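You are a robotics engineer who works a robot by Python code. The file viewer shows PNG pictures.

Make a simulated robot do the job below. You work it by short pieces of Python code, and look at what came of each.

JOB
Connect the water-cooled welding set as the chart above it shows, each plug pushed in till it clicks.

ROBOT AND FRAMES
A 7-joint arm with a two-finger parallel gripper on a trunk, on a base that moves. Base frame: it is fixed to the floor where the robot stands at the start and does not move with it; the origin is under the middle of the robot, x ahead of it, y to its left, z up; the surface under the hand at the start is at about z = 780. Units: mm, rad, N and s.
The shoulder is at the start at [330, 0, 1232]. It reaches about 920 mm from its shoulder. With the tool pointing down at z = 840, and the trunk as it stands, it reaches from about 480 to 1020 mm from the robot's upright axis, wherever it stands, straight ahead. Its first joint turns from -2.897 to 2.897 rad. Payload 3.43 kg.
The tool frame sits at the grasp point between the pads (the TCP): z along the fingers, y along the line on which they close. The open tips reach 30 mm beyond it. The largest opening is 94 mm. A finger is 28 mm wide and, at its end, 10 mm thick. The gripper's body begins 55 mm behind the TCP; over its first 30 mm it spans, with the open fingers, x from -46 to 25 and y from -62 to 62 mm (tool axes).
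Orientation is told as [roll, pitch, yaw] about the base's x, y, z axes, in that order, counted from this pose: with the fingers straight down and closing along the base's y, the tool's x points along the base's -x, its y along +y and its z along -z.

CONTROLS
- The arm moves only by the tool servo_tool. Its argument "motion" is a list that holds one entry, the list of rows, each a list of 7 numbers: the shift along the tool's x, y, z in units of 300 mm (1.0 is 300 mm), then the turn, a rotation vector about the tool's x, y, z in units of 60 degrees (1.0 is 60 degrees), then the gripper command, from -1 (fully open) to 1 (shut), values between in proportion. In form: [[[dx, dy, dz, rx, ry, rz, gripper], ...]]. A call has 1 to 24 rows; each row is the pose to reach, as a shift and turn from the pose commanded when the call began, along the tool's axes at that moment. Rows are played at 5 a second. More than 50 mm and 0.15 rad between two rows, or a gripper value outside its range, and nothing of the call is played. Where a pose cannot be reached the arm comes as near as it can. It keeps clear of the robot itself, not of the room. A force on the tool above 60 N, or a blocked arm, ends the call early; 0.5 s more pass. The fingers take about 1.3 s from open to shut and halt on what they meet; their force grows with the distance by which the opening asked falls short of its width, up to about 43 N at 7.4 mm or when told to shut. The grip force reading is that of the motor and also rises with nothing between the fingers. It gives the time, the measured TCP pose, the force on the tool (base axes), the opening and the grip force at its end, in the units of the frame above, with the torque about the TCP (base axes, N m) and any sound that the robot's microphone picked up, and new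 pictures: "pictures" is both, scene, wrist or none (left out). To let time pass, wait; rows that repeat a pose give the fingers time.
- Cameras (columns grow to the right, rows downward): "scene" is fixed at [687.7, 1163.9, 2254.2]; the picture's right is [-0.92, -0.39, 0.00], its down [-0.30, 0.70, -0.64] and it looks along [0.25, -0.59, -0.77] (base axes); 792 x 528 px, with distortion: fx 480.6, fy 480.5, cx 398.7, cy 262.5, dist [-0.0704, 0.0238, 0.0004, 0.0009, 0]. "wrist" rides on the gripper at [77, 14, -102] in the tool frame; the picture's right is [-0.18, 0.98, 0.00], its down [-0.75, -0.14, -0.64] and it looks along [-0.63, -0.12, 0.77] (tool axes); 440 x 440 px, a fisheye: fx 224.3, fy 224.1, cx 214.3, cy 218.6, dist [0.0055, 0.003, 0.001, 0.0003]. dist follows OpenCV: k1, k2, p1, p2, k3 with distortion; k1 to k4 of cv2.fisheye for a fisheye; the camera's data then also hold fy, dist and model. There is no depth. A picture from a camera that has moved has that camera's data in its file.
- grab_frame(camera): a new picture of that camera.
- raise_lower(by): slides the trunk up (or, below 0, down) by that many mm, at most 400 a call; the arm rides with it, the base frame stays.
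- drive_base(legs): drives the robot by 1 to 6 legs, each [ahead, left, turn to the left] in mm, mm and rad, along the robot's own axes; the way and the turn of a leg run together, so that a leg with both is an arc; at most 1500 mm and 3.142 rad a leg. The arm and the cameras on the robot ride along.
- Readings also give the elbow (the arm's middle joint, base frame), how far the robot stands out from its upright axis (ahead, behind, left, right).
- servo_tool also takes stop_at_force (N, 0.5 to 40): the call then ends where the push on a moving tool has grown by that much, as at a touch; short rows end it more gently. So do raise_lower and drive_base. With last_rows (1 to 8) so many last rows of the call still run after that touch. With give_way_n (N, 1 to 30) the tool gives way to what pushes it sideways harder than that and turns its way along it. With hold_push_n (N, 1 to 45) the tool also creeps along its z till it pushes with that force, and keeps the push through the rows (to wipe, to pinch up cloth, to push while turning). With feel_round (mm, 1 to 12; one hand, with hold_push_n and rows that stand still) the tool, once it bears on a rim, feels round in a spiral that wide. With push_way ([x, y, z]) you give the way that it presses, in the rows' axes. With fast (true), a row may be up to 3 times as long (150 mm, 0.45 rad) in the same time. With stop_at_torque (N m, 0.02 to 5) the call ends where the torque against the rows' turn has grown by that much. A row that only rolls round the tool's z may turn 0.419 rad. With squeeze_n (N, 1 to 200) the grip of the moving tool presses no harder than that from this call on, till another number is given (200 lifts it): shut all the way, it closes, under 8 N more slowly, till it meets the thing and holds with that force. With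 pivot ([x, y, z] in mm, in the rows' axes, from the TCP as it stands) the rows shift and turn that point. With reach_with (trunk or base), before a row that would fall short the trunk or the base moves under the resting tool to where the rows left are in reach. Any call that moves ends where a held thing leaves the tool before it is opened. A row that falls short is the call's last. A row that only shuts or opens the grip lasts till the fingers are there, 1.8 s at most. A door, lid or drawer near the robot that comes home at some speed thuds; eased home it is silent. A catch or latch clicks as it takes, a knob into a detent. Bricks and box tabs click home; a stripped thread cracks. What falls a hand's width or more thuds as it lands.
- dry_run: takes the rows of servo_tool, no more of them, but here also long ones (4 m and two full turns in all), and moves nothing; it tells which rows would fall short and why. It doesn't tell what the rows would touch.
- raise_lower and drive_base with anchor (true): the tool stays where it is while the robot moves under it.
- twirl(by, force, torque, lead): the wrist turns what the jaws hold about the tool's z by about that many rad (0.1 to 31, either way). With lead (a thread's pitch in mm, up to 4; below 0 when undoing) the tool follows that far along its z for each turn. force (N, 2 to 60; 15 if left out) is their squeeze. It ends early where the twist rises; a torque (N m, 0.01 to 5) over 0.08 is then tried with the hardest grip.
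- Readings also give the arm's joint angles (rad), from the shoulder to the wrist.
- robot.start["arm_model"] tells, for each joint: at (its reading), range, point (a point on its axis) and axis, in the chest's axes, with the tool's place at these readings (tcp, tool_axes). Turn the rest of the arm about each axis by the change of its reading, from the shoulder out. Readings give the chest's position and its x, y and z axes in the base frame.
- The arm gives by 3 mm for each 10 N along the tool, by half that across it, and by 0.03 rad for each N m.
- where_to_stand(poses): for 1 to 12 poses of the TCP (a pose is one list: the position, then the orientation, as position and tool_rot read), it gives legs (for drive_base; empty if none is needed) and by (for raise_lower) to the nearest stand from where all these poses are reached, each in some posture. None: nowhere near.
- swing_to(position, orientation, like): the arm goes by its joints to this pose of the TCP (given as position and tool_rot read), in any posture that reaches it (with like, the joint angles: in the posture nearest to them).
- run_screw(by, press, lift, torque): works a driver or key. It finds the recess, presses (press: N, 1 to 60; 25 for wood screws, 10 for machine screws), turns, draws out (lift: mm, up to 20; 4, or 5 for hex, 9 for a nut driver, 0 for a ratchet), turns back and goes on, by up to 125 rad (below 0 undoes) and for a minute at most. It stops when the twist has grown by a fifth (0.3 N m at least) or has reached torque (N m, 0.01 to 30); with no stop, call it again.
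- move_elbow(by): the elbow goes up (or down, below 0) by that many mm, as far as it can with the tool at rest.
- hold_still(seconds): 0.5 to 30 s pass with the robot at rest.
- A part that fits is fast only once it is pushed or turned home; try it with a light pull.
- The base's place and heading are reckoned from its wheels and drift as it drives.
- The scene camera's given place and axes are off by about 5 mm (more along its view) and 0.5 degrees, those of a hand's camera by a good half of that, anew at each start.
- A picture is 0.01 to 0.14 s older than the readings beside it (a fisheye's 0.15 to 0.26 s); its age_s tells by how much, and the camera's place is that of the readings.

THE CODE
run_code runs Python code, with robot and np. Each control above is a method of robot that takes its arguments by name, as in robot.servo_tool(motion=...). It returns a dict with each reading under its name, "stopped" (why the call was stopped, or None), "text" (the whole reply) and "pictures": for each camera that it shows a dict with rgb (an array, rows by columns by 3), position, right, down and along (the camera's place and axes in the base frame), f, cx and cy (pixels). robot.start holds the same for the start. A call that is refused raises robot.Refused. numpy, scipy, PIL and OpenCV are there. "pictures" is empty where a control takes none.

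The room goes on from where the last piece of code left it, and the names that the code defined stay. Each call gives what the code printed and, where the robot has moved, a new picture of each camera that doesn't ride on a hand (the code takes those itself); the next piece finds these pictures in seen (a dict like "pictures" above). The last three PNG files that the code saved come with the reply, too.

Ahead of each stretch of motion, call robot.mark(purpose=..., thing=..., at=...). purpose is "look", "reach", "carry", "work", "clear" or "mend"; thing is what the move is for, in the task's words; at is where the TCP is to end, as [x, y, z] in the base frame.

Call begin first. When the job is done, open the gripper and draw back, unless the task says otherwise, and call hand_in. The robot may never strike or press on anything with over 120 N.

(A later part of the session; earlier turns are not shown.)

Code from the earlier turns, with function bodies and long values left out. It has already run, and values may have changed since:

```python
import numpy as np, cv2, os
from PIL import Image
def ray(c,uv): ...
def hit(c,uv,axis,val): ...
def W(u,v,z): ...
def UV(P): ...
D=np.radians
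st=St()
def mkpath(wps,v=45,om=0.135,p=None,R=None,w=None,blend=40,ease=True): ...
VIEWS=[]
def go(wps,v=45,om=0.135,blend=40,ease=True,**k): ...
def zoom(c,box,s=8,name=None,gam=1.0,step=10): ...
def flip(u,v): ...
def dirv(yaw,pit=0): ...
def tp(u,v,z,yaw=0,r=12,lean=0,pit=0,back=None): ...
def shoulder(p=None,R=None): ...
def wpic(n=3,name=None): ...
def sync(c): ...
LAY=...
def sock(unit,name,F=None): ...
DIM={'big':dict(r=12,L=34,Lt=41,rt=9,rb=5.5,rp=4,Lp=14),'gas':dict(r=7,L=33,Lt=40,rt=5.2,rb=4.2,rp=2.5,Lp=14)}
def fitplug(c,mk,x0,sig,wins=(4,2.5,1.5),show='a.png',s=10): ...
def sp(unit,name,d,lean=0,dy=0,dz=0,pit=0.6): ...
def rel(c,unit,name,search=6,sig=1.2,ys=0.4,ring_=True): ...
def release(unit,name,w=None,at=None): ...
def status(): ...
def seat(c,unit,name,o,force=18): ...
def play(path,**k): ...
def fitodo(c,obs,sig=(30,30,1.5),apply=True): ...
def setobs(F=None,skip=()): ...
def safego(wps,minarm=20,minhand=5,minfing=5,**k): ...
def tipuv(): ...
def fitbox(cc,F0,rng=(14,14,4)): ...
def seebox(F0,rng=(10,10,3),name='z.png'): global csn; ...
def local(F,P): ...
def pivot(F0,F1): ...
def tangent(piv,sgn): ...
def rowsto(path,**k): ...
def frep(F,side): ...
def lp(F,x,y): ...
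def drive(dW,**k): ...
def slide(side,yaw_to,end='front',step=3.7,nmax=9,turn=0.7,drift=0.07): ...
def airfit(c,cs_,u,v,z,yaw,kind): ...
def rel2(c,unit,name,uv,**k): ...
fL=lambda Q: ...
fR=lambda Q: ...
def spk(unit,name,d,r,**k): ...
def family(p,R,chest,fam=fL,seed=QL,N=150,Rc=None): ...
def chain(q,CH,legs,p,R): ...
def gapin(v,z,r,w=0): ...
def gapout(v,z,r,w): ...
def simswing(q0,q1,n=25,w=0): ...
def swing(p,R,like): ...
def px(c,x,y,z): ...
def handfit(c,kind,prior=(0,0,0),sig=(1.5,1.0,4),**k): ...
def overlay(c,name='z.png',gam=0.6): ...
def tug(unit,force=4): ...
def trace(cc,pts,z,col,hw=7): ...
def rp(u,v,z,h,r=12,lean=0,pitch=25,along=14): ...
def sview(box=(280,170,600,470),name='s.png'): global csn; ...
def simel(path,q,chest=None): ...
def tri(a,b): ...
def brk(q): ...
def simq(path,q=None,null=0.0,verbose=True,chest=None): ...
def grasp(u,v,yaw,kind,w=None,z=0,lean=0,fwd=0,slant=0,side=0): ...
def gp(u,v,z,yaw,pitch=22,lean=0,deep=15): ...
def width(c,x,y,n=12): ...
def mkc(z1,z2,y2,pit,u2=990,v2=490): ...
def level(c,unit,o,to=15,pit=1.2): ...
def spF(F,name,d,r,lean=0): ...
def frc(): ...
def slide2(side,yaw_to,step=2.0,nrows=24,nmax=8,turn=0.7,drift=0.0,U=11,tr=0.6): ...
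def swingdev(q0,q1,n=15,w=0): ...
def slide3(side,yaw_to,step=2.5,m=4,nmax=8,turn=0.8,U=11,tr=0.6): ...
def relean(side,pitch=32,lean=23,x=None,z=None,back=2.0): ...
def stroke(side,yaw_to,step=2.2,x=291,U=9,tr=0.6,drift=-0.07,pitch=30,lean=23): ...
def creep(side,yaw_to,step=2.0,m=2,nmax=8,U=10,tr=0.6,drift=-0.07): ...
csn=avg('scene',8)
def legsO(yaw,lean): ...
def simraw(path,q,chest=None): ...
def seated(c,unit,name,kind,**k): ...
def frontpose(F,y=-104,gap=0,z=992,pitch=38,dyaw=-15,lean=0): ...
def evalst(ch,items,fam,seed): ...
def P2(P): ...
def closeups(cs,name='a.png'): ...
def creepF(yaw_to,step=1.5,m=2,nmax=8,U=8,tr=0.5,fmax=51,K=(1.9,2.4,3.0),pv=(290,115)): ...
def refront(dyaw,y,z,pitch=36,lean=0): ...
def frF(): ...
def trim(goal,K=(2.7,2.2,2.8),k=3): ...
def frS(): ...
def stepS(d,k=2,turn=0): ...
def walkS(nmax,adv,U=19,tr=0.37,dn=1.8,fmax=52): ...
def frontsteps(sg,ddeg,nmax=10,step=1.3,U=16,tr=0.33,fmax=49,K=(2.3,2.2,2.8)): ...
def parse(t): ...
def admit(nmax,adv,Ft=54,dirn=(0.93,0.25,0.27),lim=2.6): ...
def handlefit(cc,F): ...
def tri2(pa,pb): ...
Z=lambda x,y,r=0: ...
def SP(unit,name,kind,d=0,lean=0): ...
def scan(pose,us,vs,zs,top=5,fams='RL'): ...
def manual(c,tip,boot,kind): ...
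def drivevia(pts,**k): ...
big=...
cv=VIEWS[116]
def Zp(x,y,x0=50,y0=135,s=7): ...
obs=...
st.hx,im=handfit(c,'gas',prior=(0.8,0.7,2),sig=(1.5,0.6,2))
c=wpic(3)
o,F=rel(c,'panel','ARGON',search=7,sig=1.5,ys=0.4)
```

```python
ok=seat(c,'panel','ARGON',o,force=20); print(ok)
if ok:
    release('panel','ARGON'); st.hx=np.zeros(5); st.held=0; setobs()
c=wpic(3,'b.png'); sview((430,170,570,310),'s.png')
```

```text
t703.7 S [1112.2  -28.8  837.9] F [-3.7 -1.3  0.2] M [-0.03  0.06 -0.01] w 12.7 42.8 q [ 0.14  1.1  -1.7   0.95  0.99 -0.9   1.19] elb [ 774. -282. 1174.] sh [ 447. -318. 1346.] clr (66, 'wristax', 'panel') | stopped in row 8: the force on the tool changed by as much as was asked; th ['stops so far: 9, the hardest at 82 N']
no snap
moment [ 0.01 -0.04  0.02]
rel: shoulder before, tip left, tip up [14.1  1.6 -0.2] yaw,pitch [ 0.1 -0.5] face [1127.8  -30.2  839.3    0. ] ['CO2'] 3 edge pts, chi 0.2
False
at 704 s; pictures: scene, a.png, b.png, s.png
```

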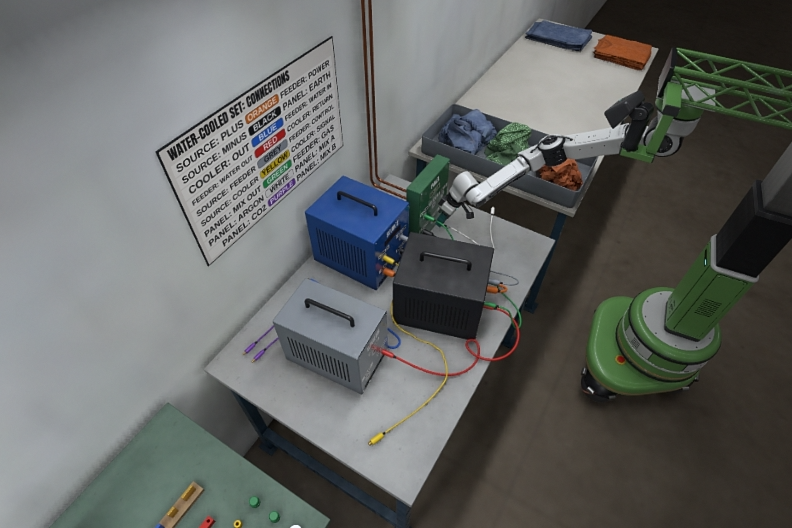

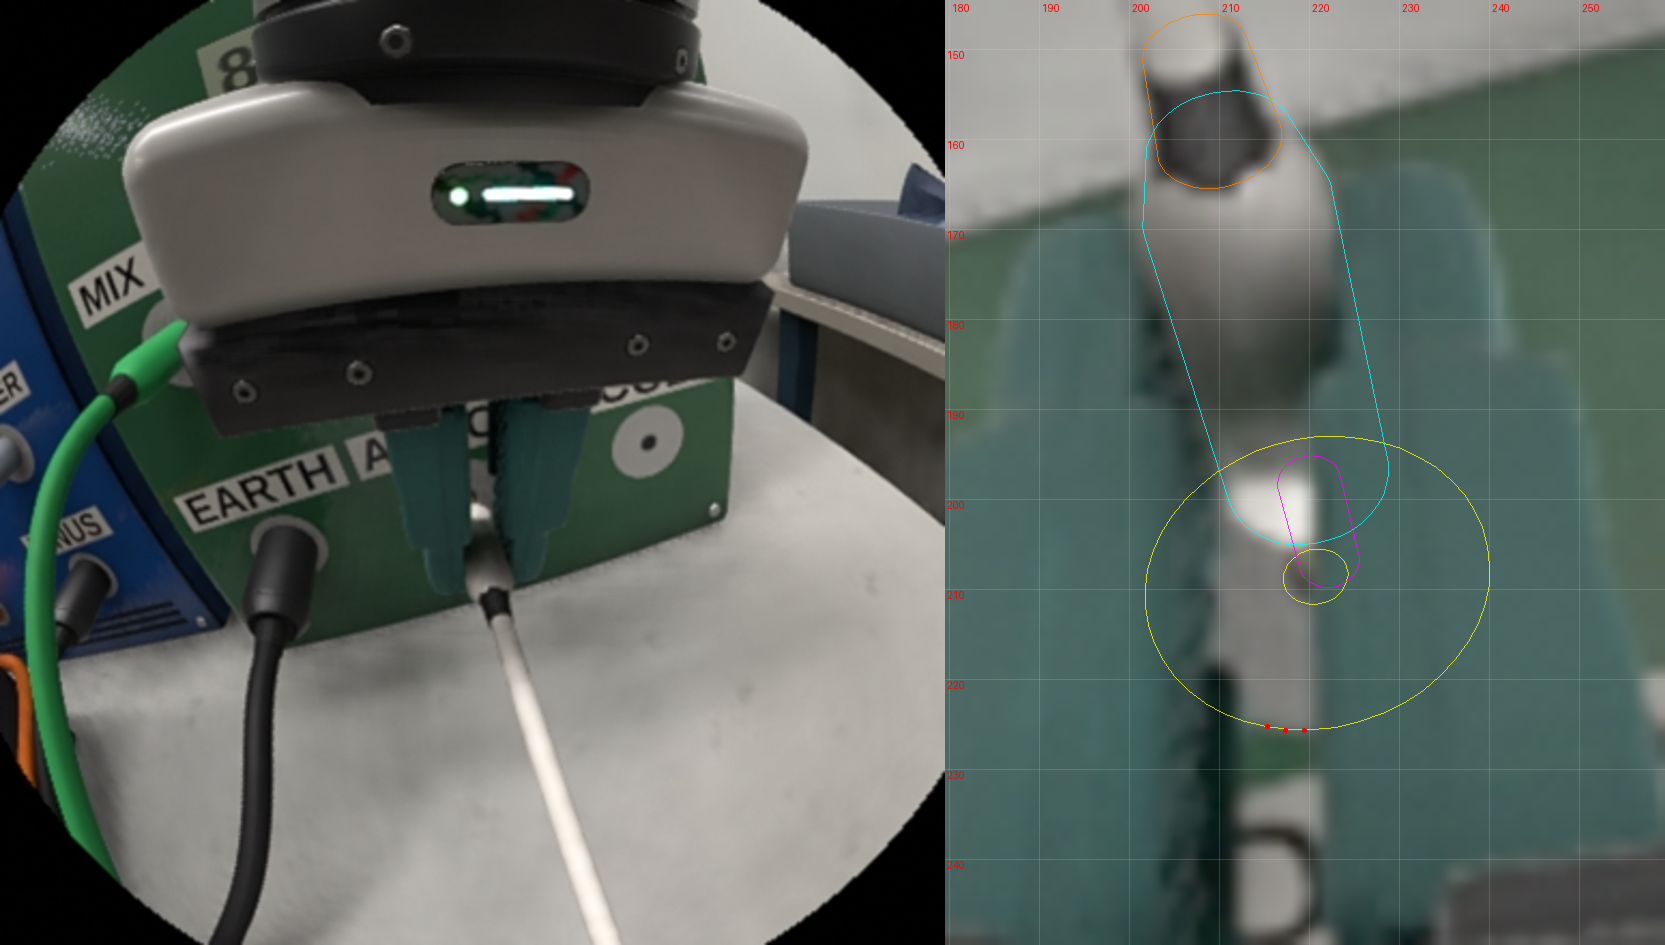

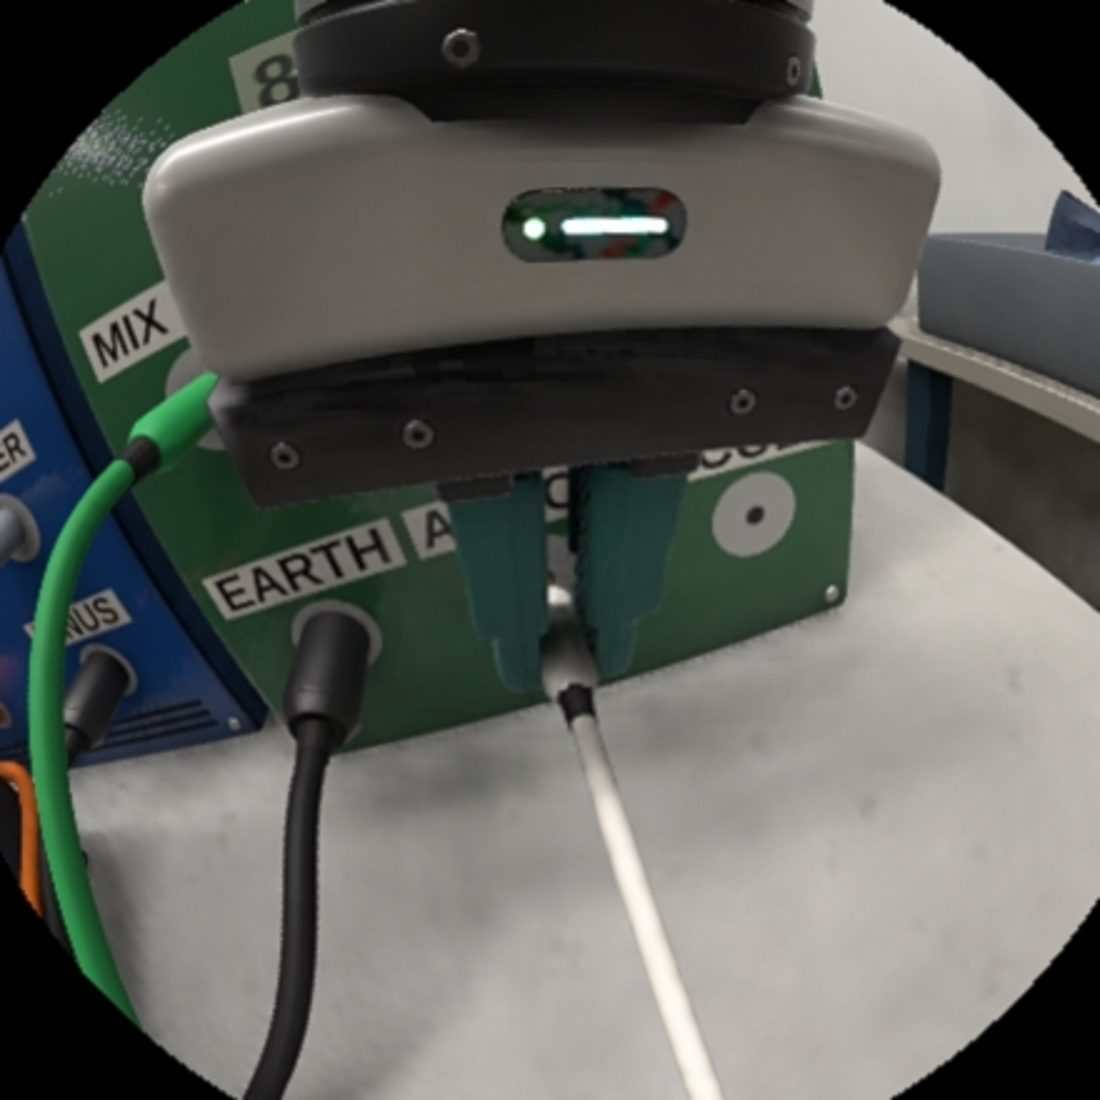

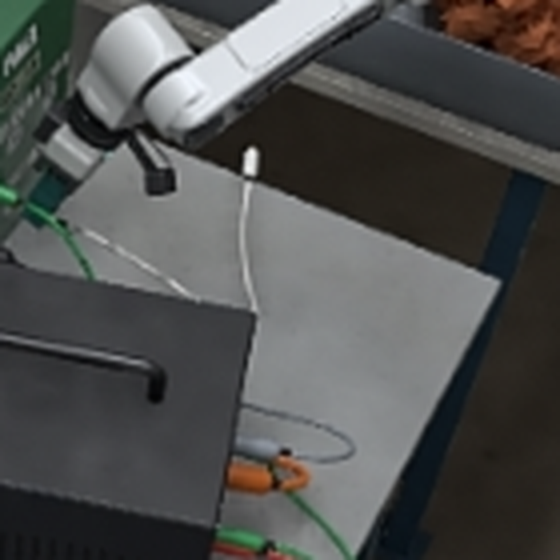

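```python
a=dirv(0.1); b=dirv(90.1); p=st.p-b*1.9+[0,0,0.2]
r=play([(p-a*1.5,st.R,0),(p-a*1.0,st.R,0)]+[(p+a*d,st.R,0) for d in np.arange(1,23,2.)],stop_at_force=18); st.snap='snap' in r['text']; print(st.snap)
if st.snap: f=tug('panel')
c=wpic(3); o,F=rel(c,'panel','ARGON',search=7,sig=2,ys=0.4)
```

```text
t706.7 S [1127.1  -29.5  838.7] F [-2.4  1.5  1.1] M [ 0.05 -0.03 -0.03] w 12.7 43.1 q [ 0.1   1.1  -1.68  0.87  1.02 -0.87  1.13] elb [ 775. -271. 1174.] sh [ 447. -318. 1346.] clr (54, 'wristax', 'panel') | stopped in row 12: the force on the tool changed by as much as was asked; t ['heard: snap', 'stops so far: 9, the hardest at 82 N']
True
t707.6 S [1126.3  -30.3  839.9] F [10.   4.9 -3.2] M [ 0.1  -0.2   0.11] w 12.7 42.8 q [ 0.12  1.1  -1.69  0.89  0.99 -0.86  1.15] elb [ 775. -276. 1170.] sh [ 448. -317. 1345.] clr (57, 'wristax', 'panel') |  ['mean force: [10.62, 3.47, -2.17]', 'stops so far: 9, the hardest at 82 N']
   pull 10.2 N, hand moved 1.1
rel: shoulder before, tip left, tip up [-1.   0.2  0.6] yaw,pitch [0.6 1.1] face [1127.5  -31.   839.1   -0.1] ['CO2'] 3 edge pts, chi 1.4
at 708 s; pictures: scene, a.png
```

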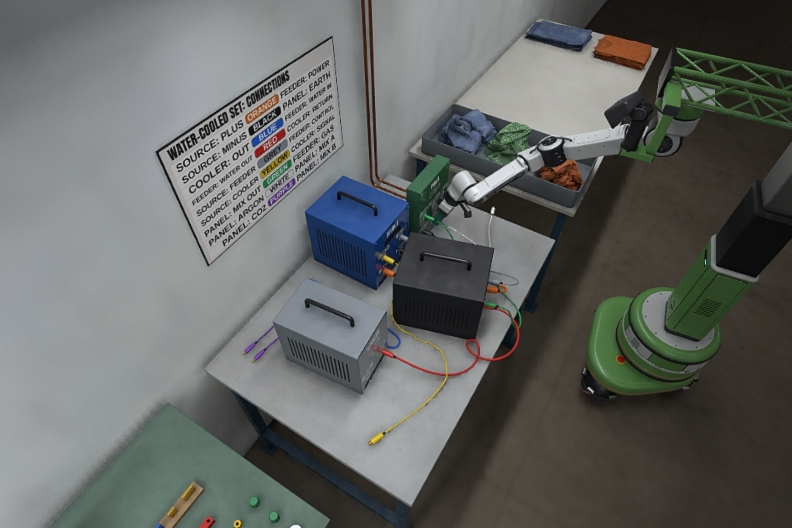

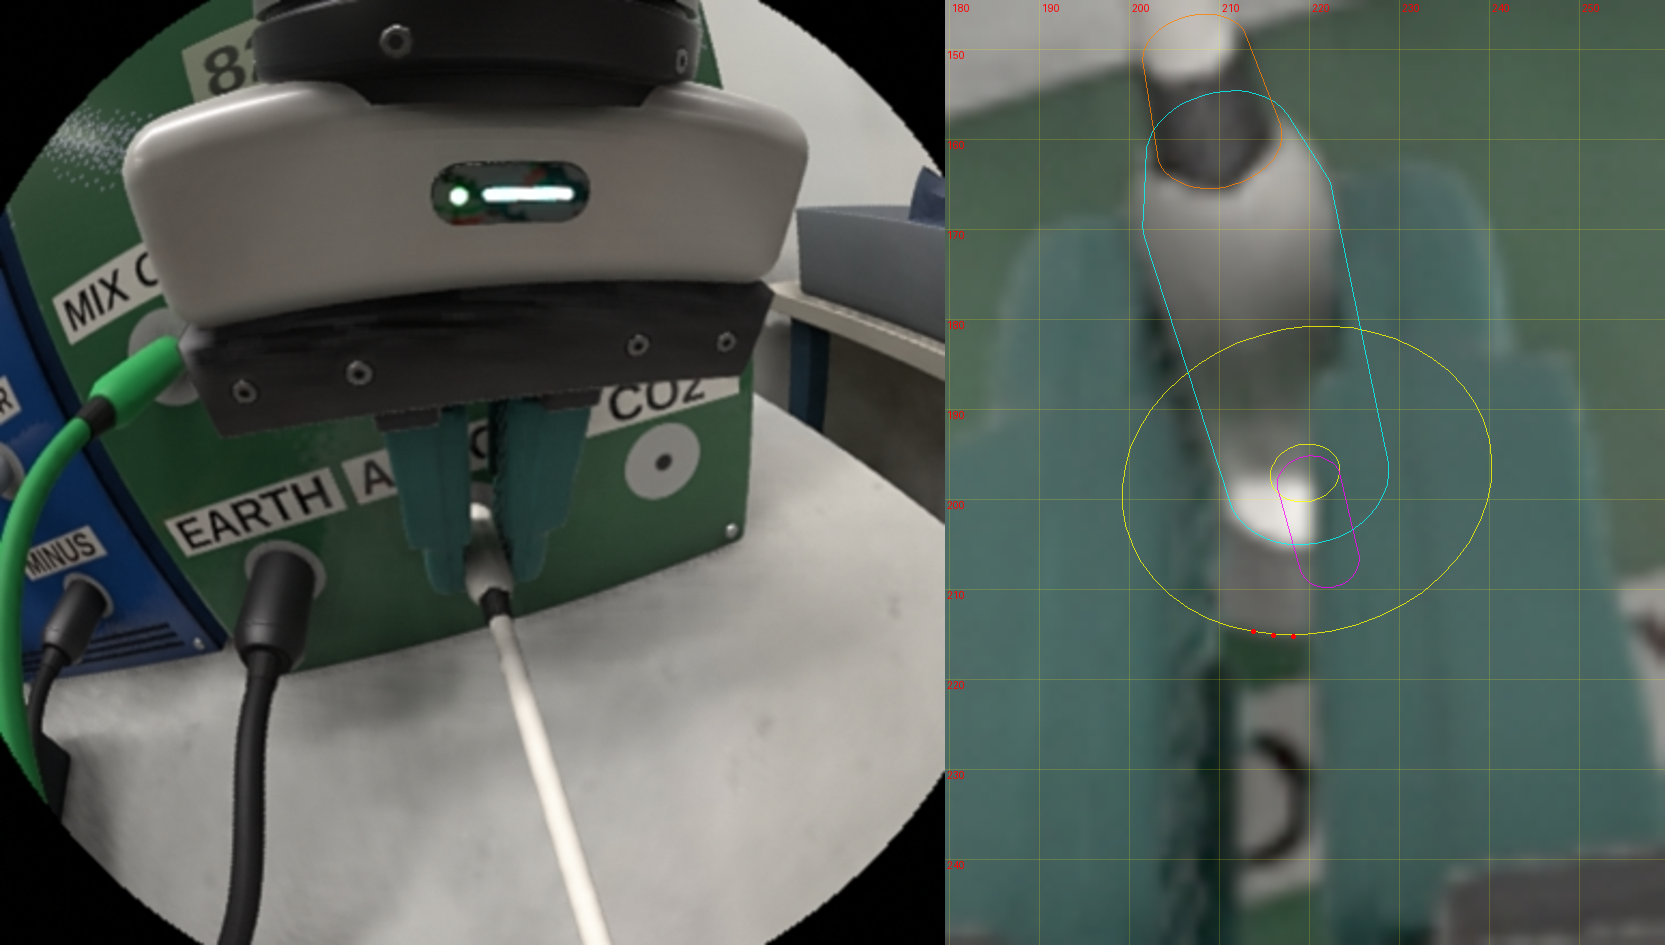

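```python
release('panel','ARGON'); st.hx=np.zeros(5); st.held=0; setobs()
sview((470,195,520,260),'s.png'); zoom(csn,(470,195,515,255),18,gam=0.9).save('s.png')
for P in ((493.6,207.3),(491.6,215.3),(490,230)): print(UV(hit(csn,np.array(P),2,786)).round(1))
print('edge',UV(hit(csn,np.array((480,210.3)),2,780)).round(1),UV(hit(csn,np.array((510,222.3)),2,780)).round(1))
```

```text
t709.0 S [1125.9  -30.8  840.4] F [0.4 0.3 0.2] M [-0.01  0.03 -0.03] w 28.2 0.0 q [ 0.12  1.09 -1.68  0.9   0.99 -0.86  1.15] elb [ 777. -282. 1173.] sh [ 448. -317. 1346.] clr (58, 'wristax', 'panel') |  ['mean force: [1.02, 0.54, -0.64]', 'stops so far: 9, the hardest at 82 N']
[ 962.1 -291.5  786. ]
[ 948.8 -240.5  786. ]
[ 918.  -155.3  786. ]
edge [1007.4 -248.6  780. ] [ 864.7 -248.8  780. ]
at 709 s; pictures: scene, s.png
```

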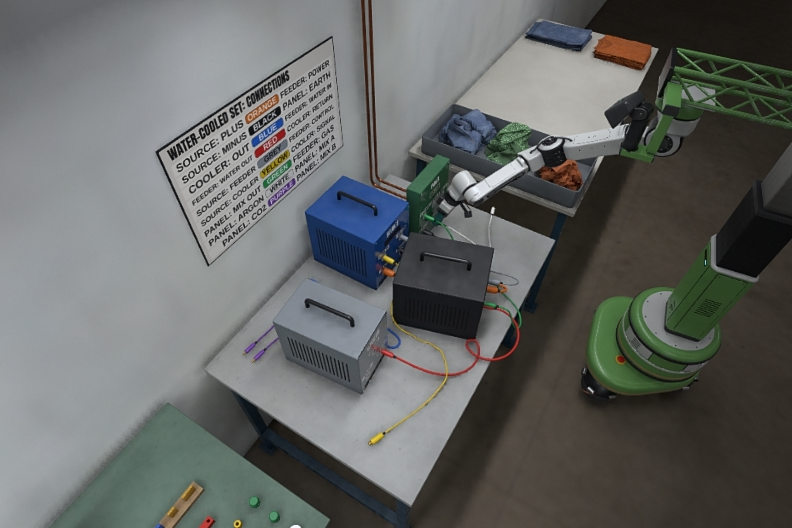

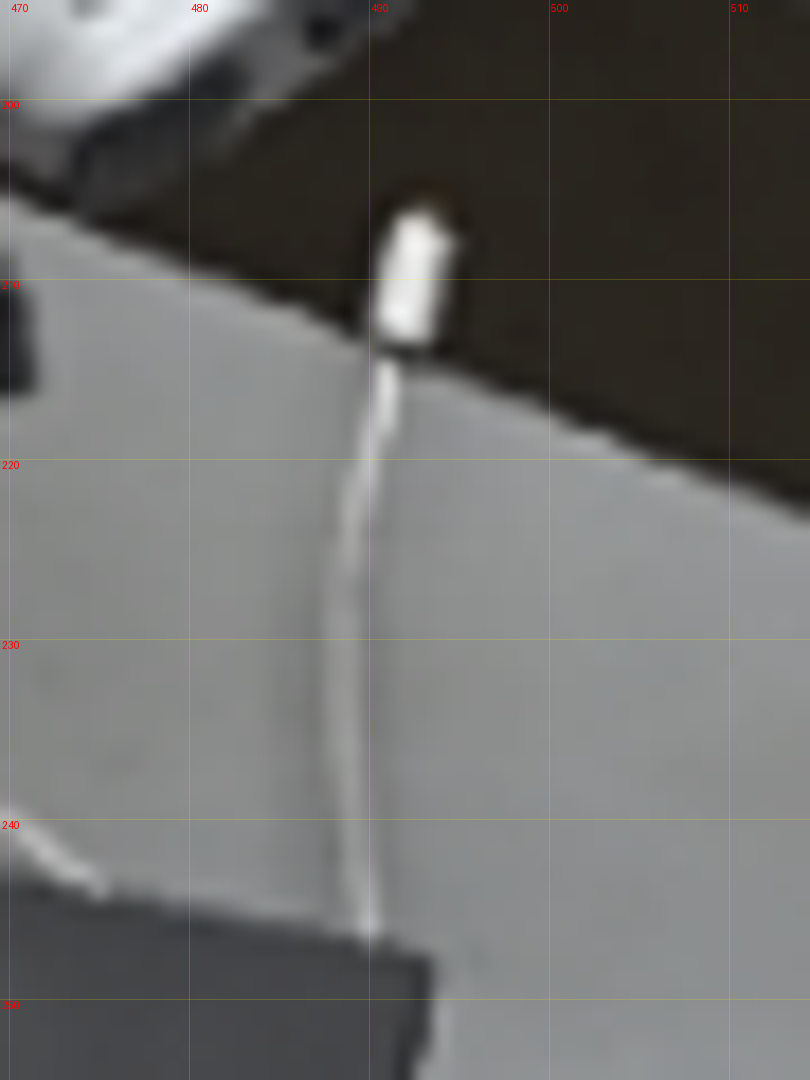

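```python
a=dirv(0.1); robot.mark(purpose='reach',thing='free plug of the white lead',at=[float(x) for x in tp(963,-293,778,-73,7)[0]])
wps=[(st.p-st.R[:,2]*45,st.R,28),(*tp(1030,-160,900,-35,7,lean=4),28),(*tp(960,-280,842,-73,7),28)]
path=mkpath(wps,v=38,blend=20); simq(path); assert st.sim[0]>30 and st.sim[1]>10 and st.sim[3]<3 and st.sim[2]>0.08
r=play(path+[path[-1]]); c=wpic(3,'b.png'); zoom(c,(180,70,260,170),10,gam=0.9).save('a.png')
```

```text
12 rows; end q [ 0.68  0.87 -1.72  1.58  0.6  -1.75  2.39] elb [ 705. -432. 1103.] arm (65, 'panel', 'wristax', 0) hand (13, 'panel', 'body', 0) fing (10, 'pARGON', 0) margin (0.26, 'j6', 11) err 0.0
t712.0 S [ 954.8 -280.2  845.8] F [0.1 0.1 0.1] M [-0.02  0.01 -0.03] w 28.2 0.1 q [ 0.69  0.87 -1.72  1.6   0.62 -1.77  2.39] elb [ 708. -434. 1100.] sh [ 448. -317. 1346.] clr (157, 'wristax', 'panel') |  ['stops so far: 9, the hardest at 82 N']
at 712 s; pictures: scene, b.png, a.png
```

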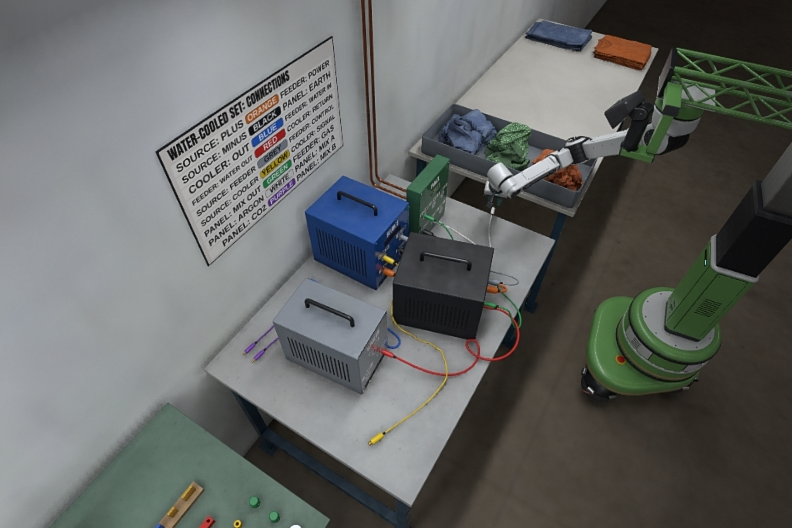

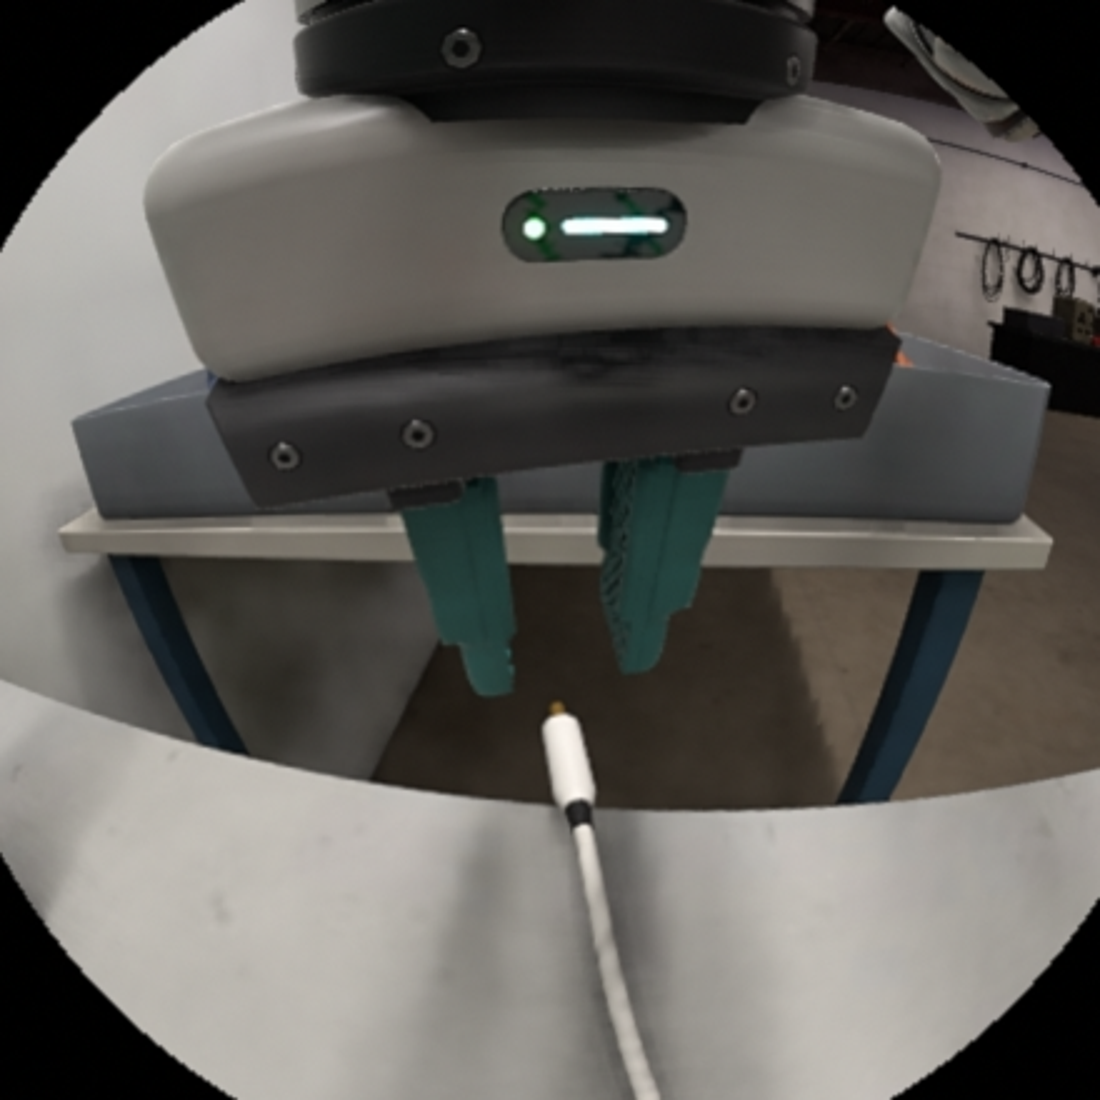

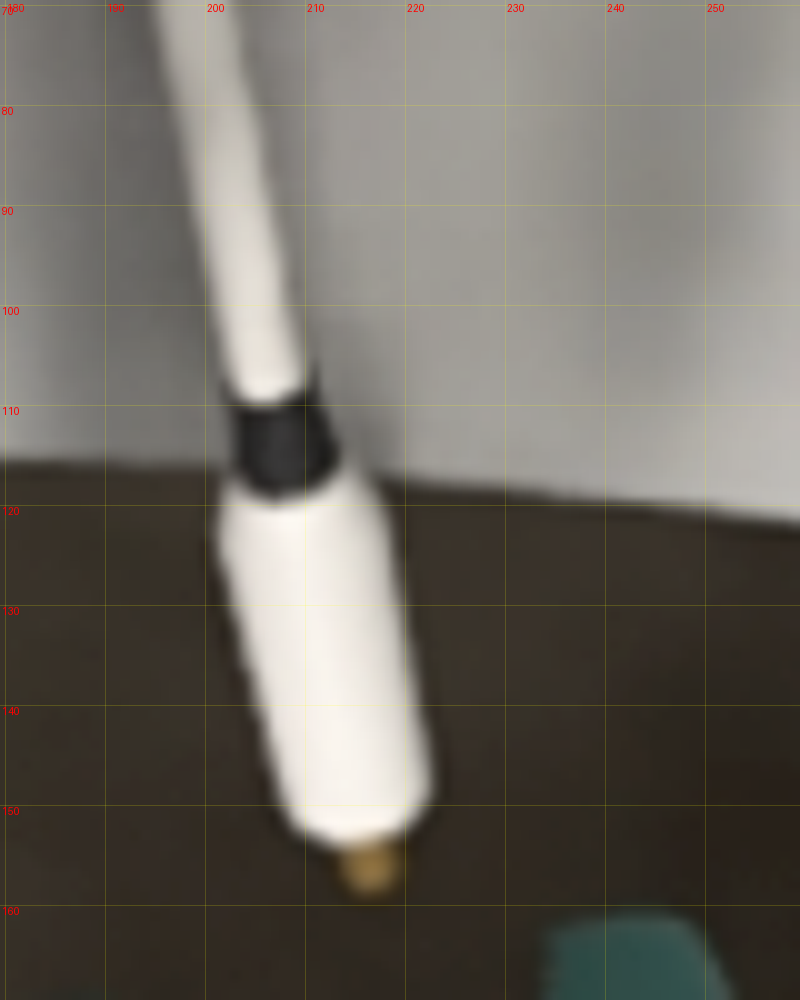

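```python
B=UV(hit(c,np.array([207.6,113.5]),2,785.5)); print(B, 'edge',UV(hit(c,np.array([200,116.2]),2,780)))
mk=lambda x:(W(x[0],x[1],x[2])+dirv(x[3],x[4])*41.7,dirv(x[3],x[4]),DIM['gas'])
x,im,e=fitplug(c,mk,[B[0]+1,B[1]-3,785.5,-74,-8],[4,4,0.8,5,10],wins=(4,2.5,1.5)); print(x.round(1),e); im.save('a.png')
S=UV(mk(x)[0]); print(S)
```

```text
[ 945.88061469 -247.31864217  785.5       ] edge [ 940.30370806 -254.52902013  780.        ]
[ 946.6 -249.1  786.5  -74.6   -3.1] 0.45624690117378247
[ 957.7254282  -289.24009806  784.2957535 ]
at 712 s; pictures: a.png
```

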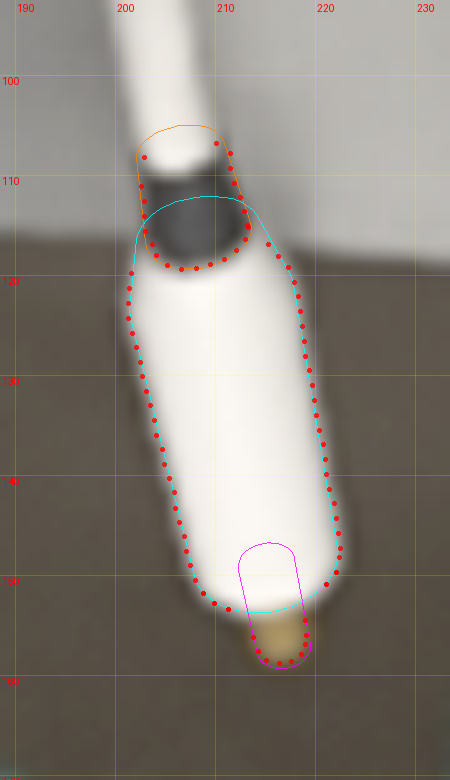

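```python
sync(c); st.rad=7; st.kind='gas'; yw=-74.6; p1,R1=tp(S[0]+0.3,S[1]-1,S[2]-1.0,yw,7,pit=-3); w=26
go([(p1+[0,0,30],R1,w),(p1+[0,0,8],R1,w)],v=30,blend=10)
r_=play([(p1+[0,0,dz],R1,w) for dz in (4,2,0,0)],stop_at_force=2.5)
p1,R1=(st.p+[0,0,0.6],st.R) if r_['stopped'] else (st.p,st.R)
play([(p1,R1,0)]*3); st.held=st.r['grip_width']
c=wpic(3,'w.png'); Sm=UV(shoulder(c['tp2'],c['tR2'])+shoulder())/2; al=(S-Sm)[:2]@[np.cos(D(yw)),np.sin(D(yw))]; print(al,S[2]-Sm[2])
st.hx,im=handfit(c,'gas',prior=(al,S[2]-Sm[2],0),sig=(2,1.2,4))
```

```text
t713.1 S [ 957.2 -290.7  789.7] F [ 0.7  0.4 -0.3] M [-0.02 -0.02  0.03] w 26.4 0.0 q [ 0.7   0.83 -1.75  1.47  0.59 -1.61  2.37] elb [ 694. -431. 1089.] sh [ 448. -315. 1345.] clr (157, 'wristax', 'panel') |  ['stops so far: 9, the hardest at 82 N']
t714.5 S [ 957.7 -291.1  783.5] F [-0.8 -0.5  1.6] M [ 0.01 -0.02  0.01] w 26.3 0.0 q [ 0.69  0.82 -1.75  1.44  0.59 -1.59  2.37] elb [ 693. -427. 1089.] sh [ 448. -315. 1346.] clr (156, 'wristax', 'panel') | stopped in row 4: the force on the tool changed by as much as was asked; th ['stops so far: 9, the hardest at 82 N']
t715.6 S [ 957.9 -291.   783.3] F [ 0.1 -0.1  0.5] M [ 0.02 -0.04 -0.03] w 12.0 42.9 q [ 0.69  0.82 -1.75  1.44  0.59 -1.59  2.37] elb [ 693. -427. 1089.] sh [ 448. -315. 1345.] clr (155, 'wristax', 'panel') |  ['mean force: [0.01, -0.18, 0.38]', 'stops so far: 9, the hardest at 82 N']
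-1.2245805986502347 1.2515545169576399
in hand: along,up,tilt,left,yaw [ 0.1 -0.5  0.2 -0.3  0.3] rms 0.62
at 716 s; pictures: scene, w.png, a.png
```

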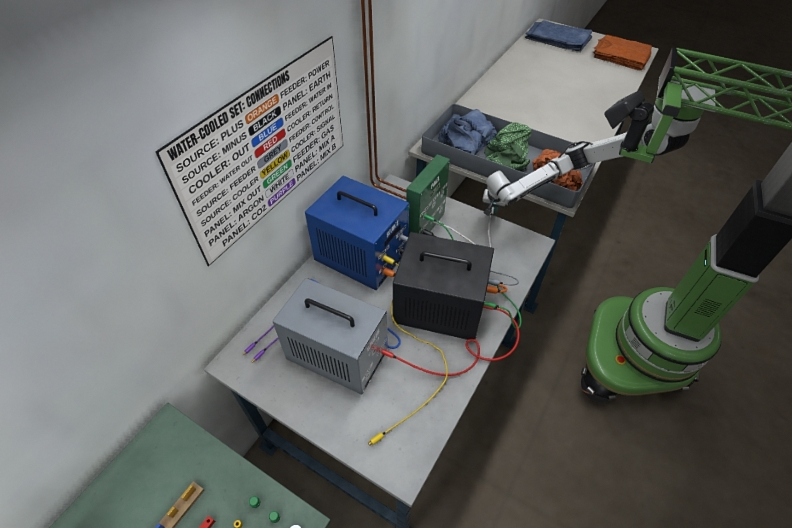

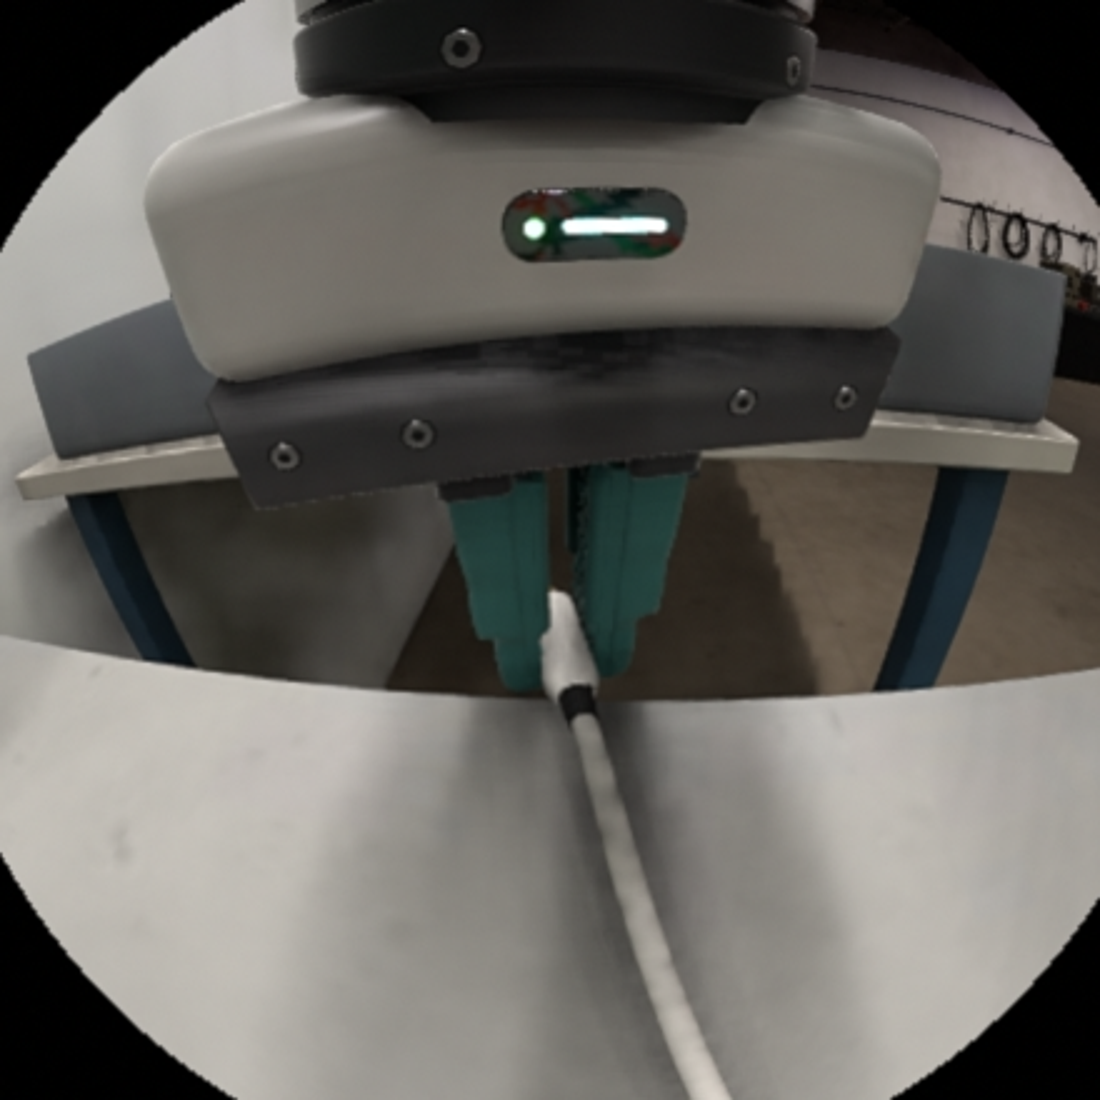

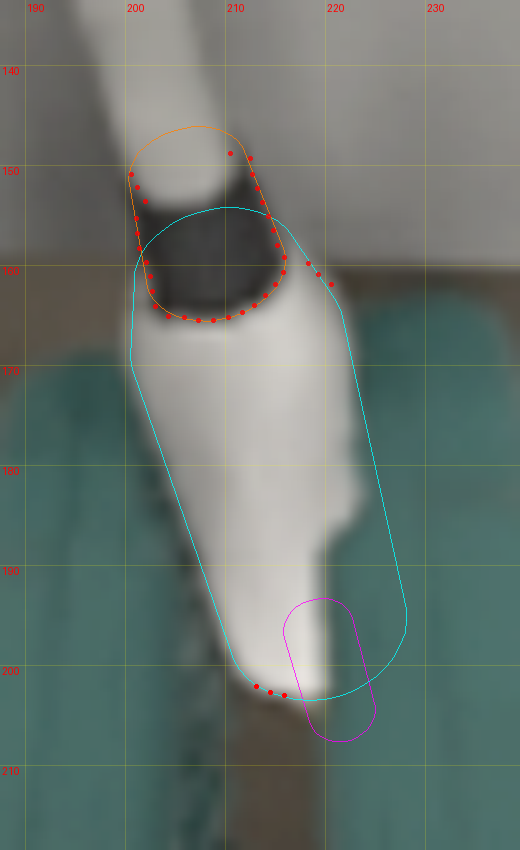

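```python
robot.mark(purpose='carry',thing='white plug to PANEL: MIX A',at=[float(x) for x in sp('panel','MIX A',20)[0]])
wps=[(*tp(958,-280,835,-70,7),0),(*tp(1020,-130,925,-25,7),0),(*sp('panel','MIX A',36),0),(*sp('panel','MIX A',20),0)]
path=mkpath(wps,v=38,blend=25); simq(path); assert st.sim[0]>30 and st.sim[1]>10 and st.sim[3]<3 and st.sim[2]>0.08
r=play(path+[path[-1]]*2)
c=wpic(3); st.hx,im=handfit(c,'gas',prior=(0.1,0.1,0.8),sig=(1.5,0.7,2)); im.save('h.png'); o,F=rel(c,'panel','MIX A',search=7,sig=1.5,ys=0.4)
```

```text
12 rows; end q [ 0.18  1.21 -1.7   1.2   0.89 -1.21  1.32] elb [ 795. -297. 1212.] arm (104, 'panel', 'wristax', 11) hand (28, 'panel', 'body', 11) fing (25, 'panel', 11) margin (0.3, 'j6', 1) err 0.0
t718.5 S [1110.2  -29.8  932.5] F [ 0.4  0.  -0.7] M [-0.01 -0.   -0.04] w 12.0 43.2 q [ 0.18  1.21 -1.67  1.18  0.88 -1.22  1.3 ] elb [ 794. -298. 1211.] sh [ 448. -315. 1345.] clr (103, 'wristax', 'panel') |  ['mean force: [0.03, -0.1, -0.51]', 'stops so far: 9, the hardest at 82 N']
in hand: along,up,tilt,left,yaw [-0.  -0.6 -0.  -0.3  0.1] rms 0.44
rel: shoulder before, tip left, tip up [15.9  1.1  2.4] yaw,pitch [-0.   0.4] face [1127.4  -29.6  839.1    0.2] ['CO2', 'MIX B'] 4 edge pts, chi 1.6
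at 719 s; pictures: scene, h.png, a.png
```

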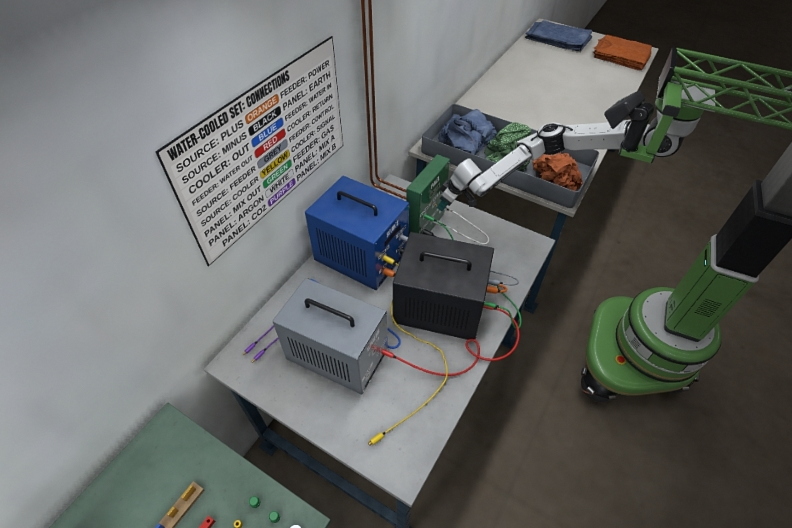

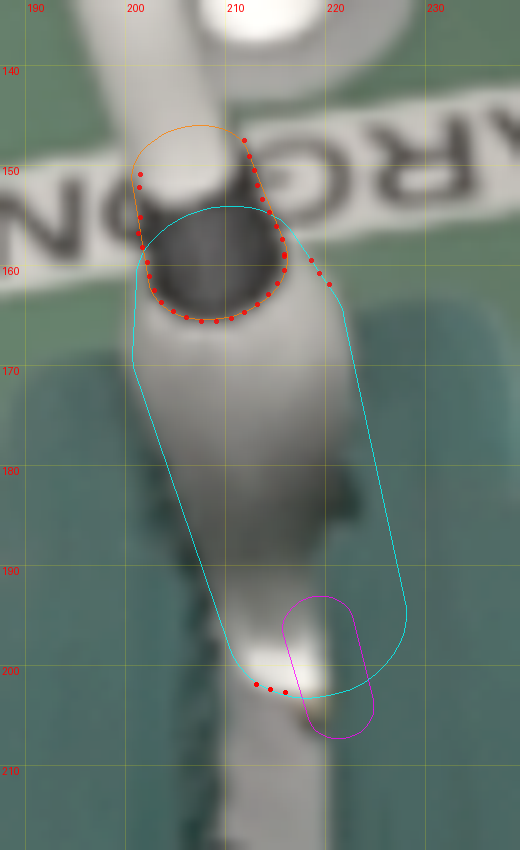

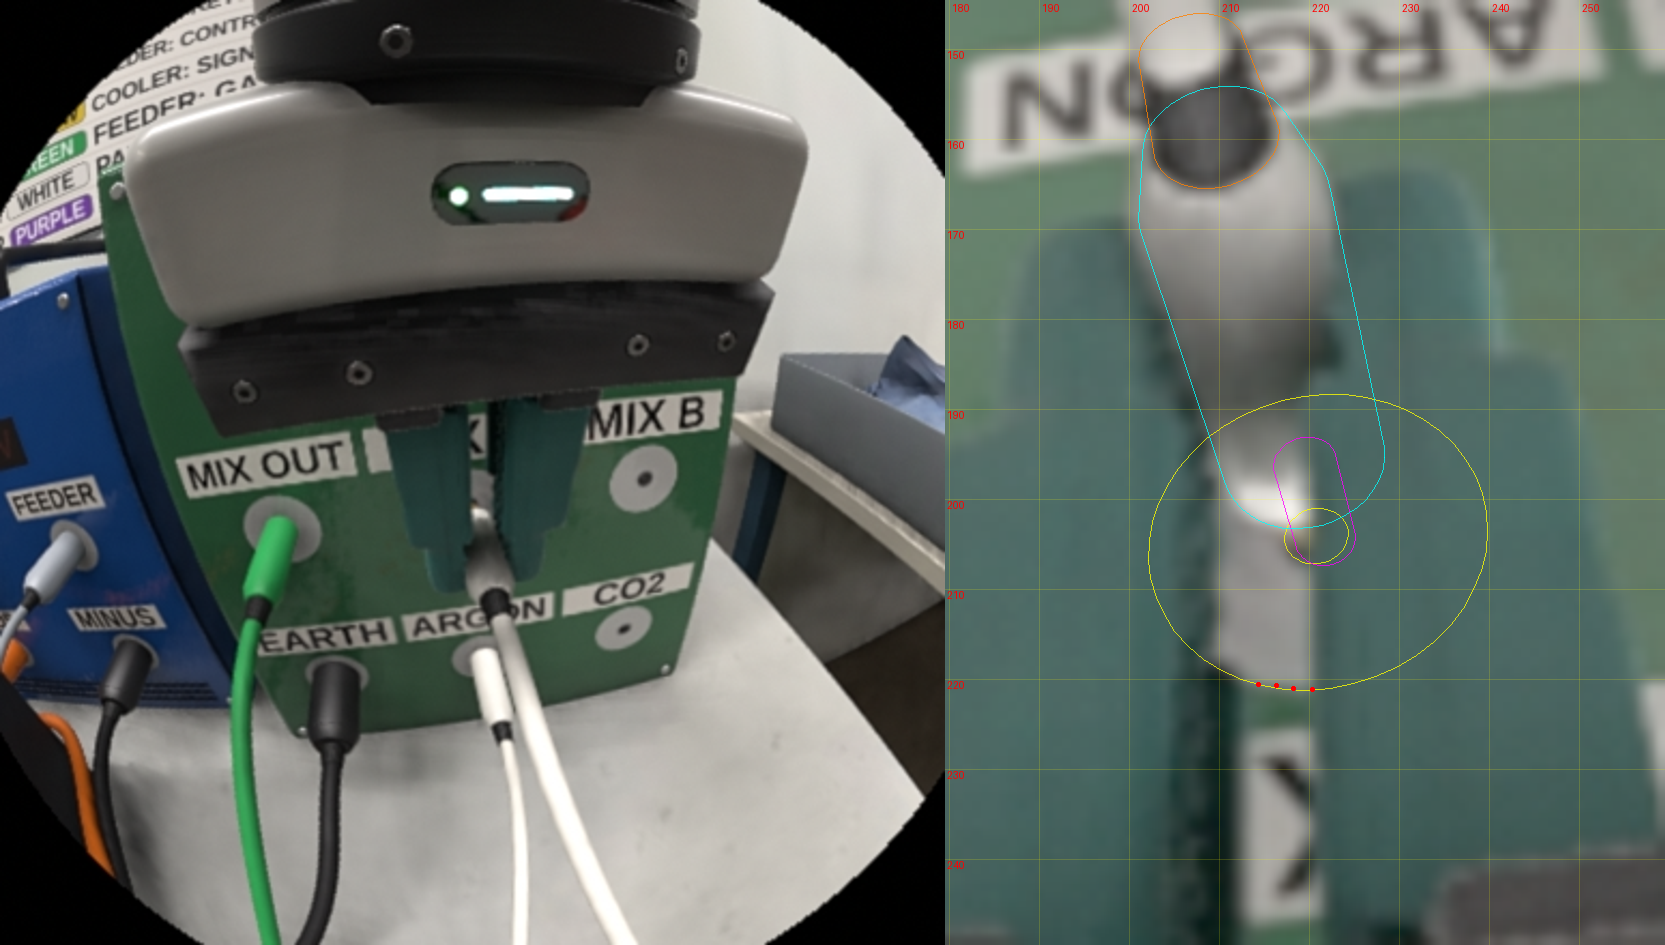

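```python
ok=seat(c,'panel','MIX A',o,force=20); print(ok)
if ok:
    release('panel','MIX A'); st.hx=np.zeros(5); st.held=0; setobs(); c=wpic(3,'b.png')
```

```text
t721.3 S [1116.   -31.2  927.1] F [-3.9 -1.   0.3] M [-0.01  0.11 -0.03] w 12.0 43.4 q [ 0.16  1.22 -1.68  1.14  0.92 -1.21  1.28] elb [ 796. -287. 1214.] sh [ 447. -317. 1343.] clr (95, 'wristax', 'panel') | stopped in row 11: the force on the tool changed by as much as was asked; t ['stops so far: 9, the hardest at 82 N']
no snap
moment [0.01 0.01 0.  ]
rel: shoulder before, tip left, tip up [11.2 -0.4 -3. ] yaw,pitch [-0.4 -0.7] face [1126.4  -31.1  839.7    0.2] ['CO2', 'MIX B'] 3 edge pts, chi 1.5
False
at 721 s; pictures: scene, a.png
```

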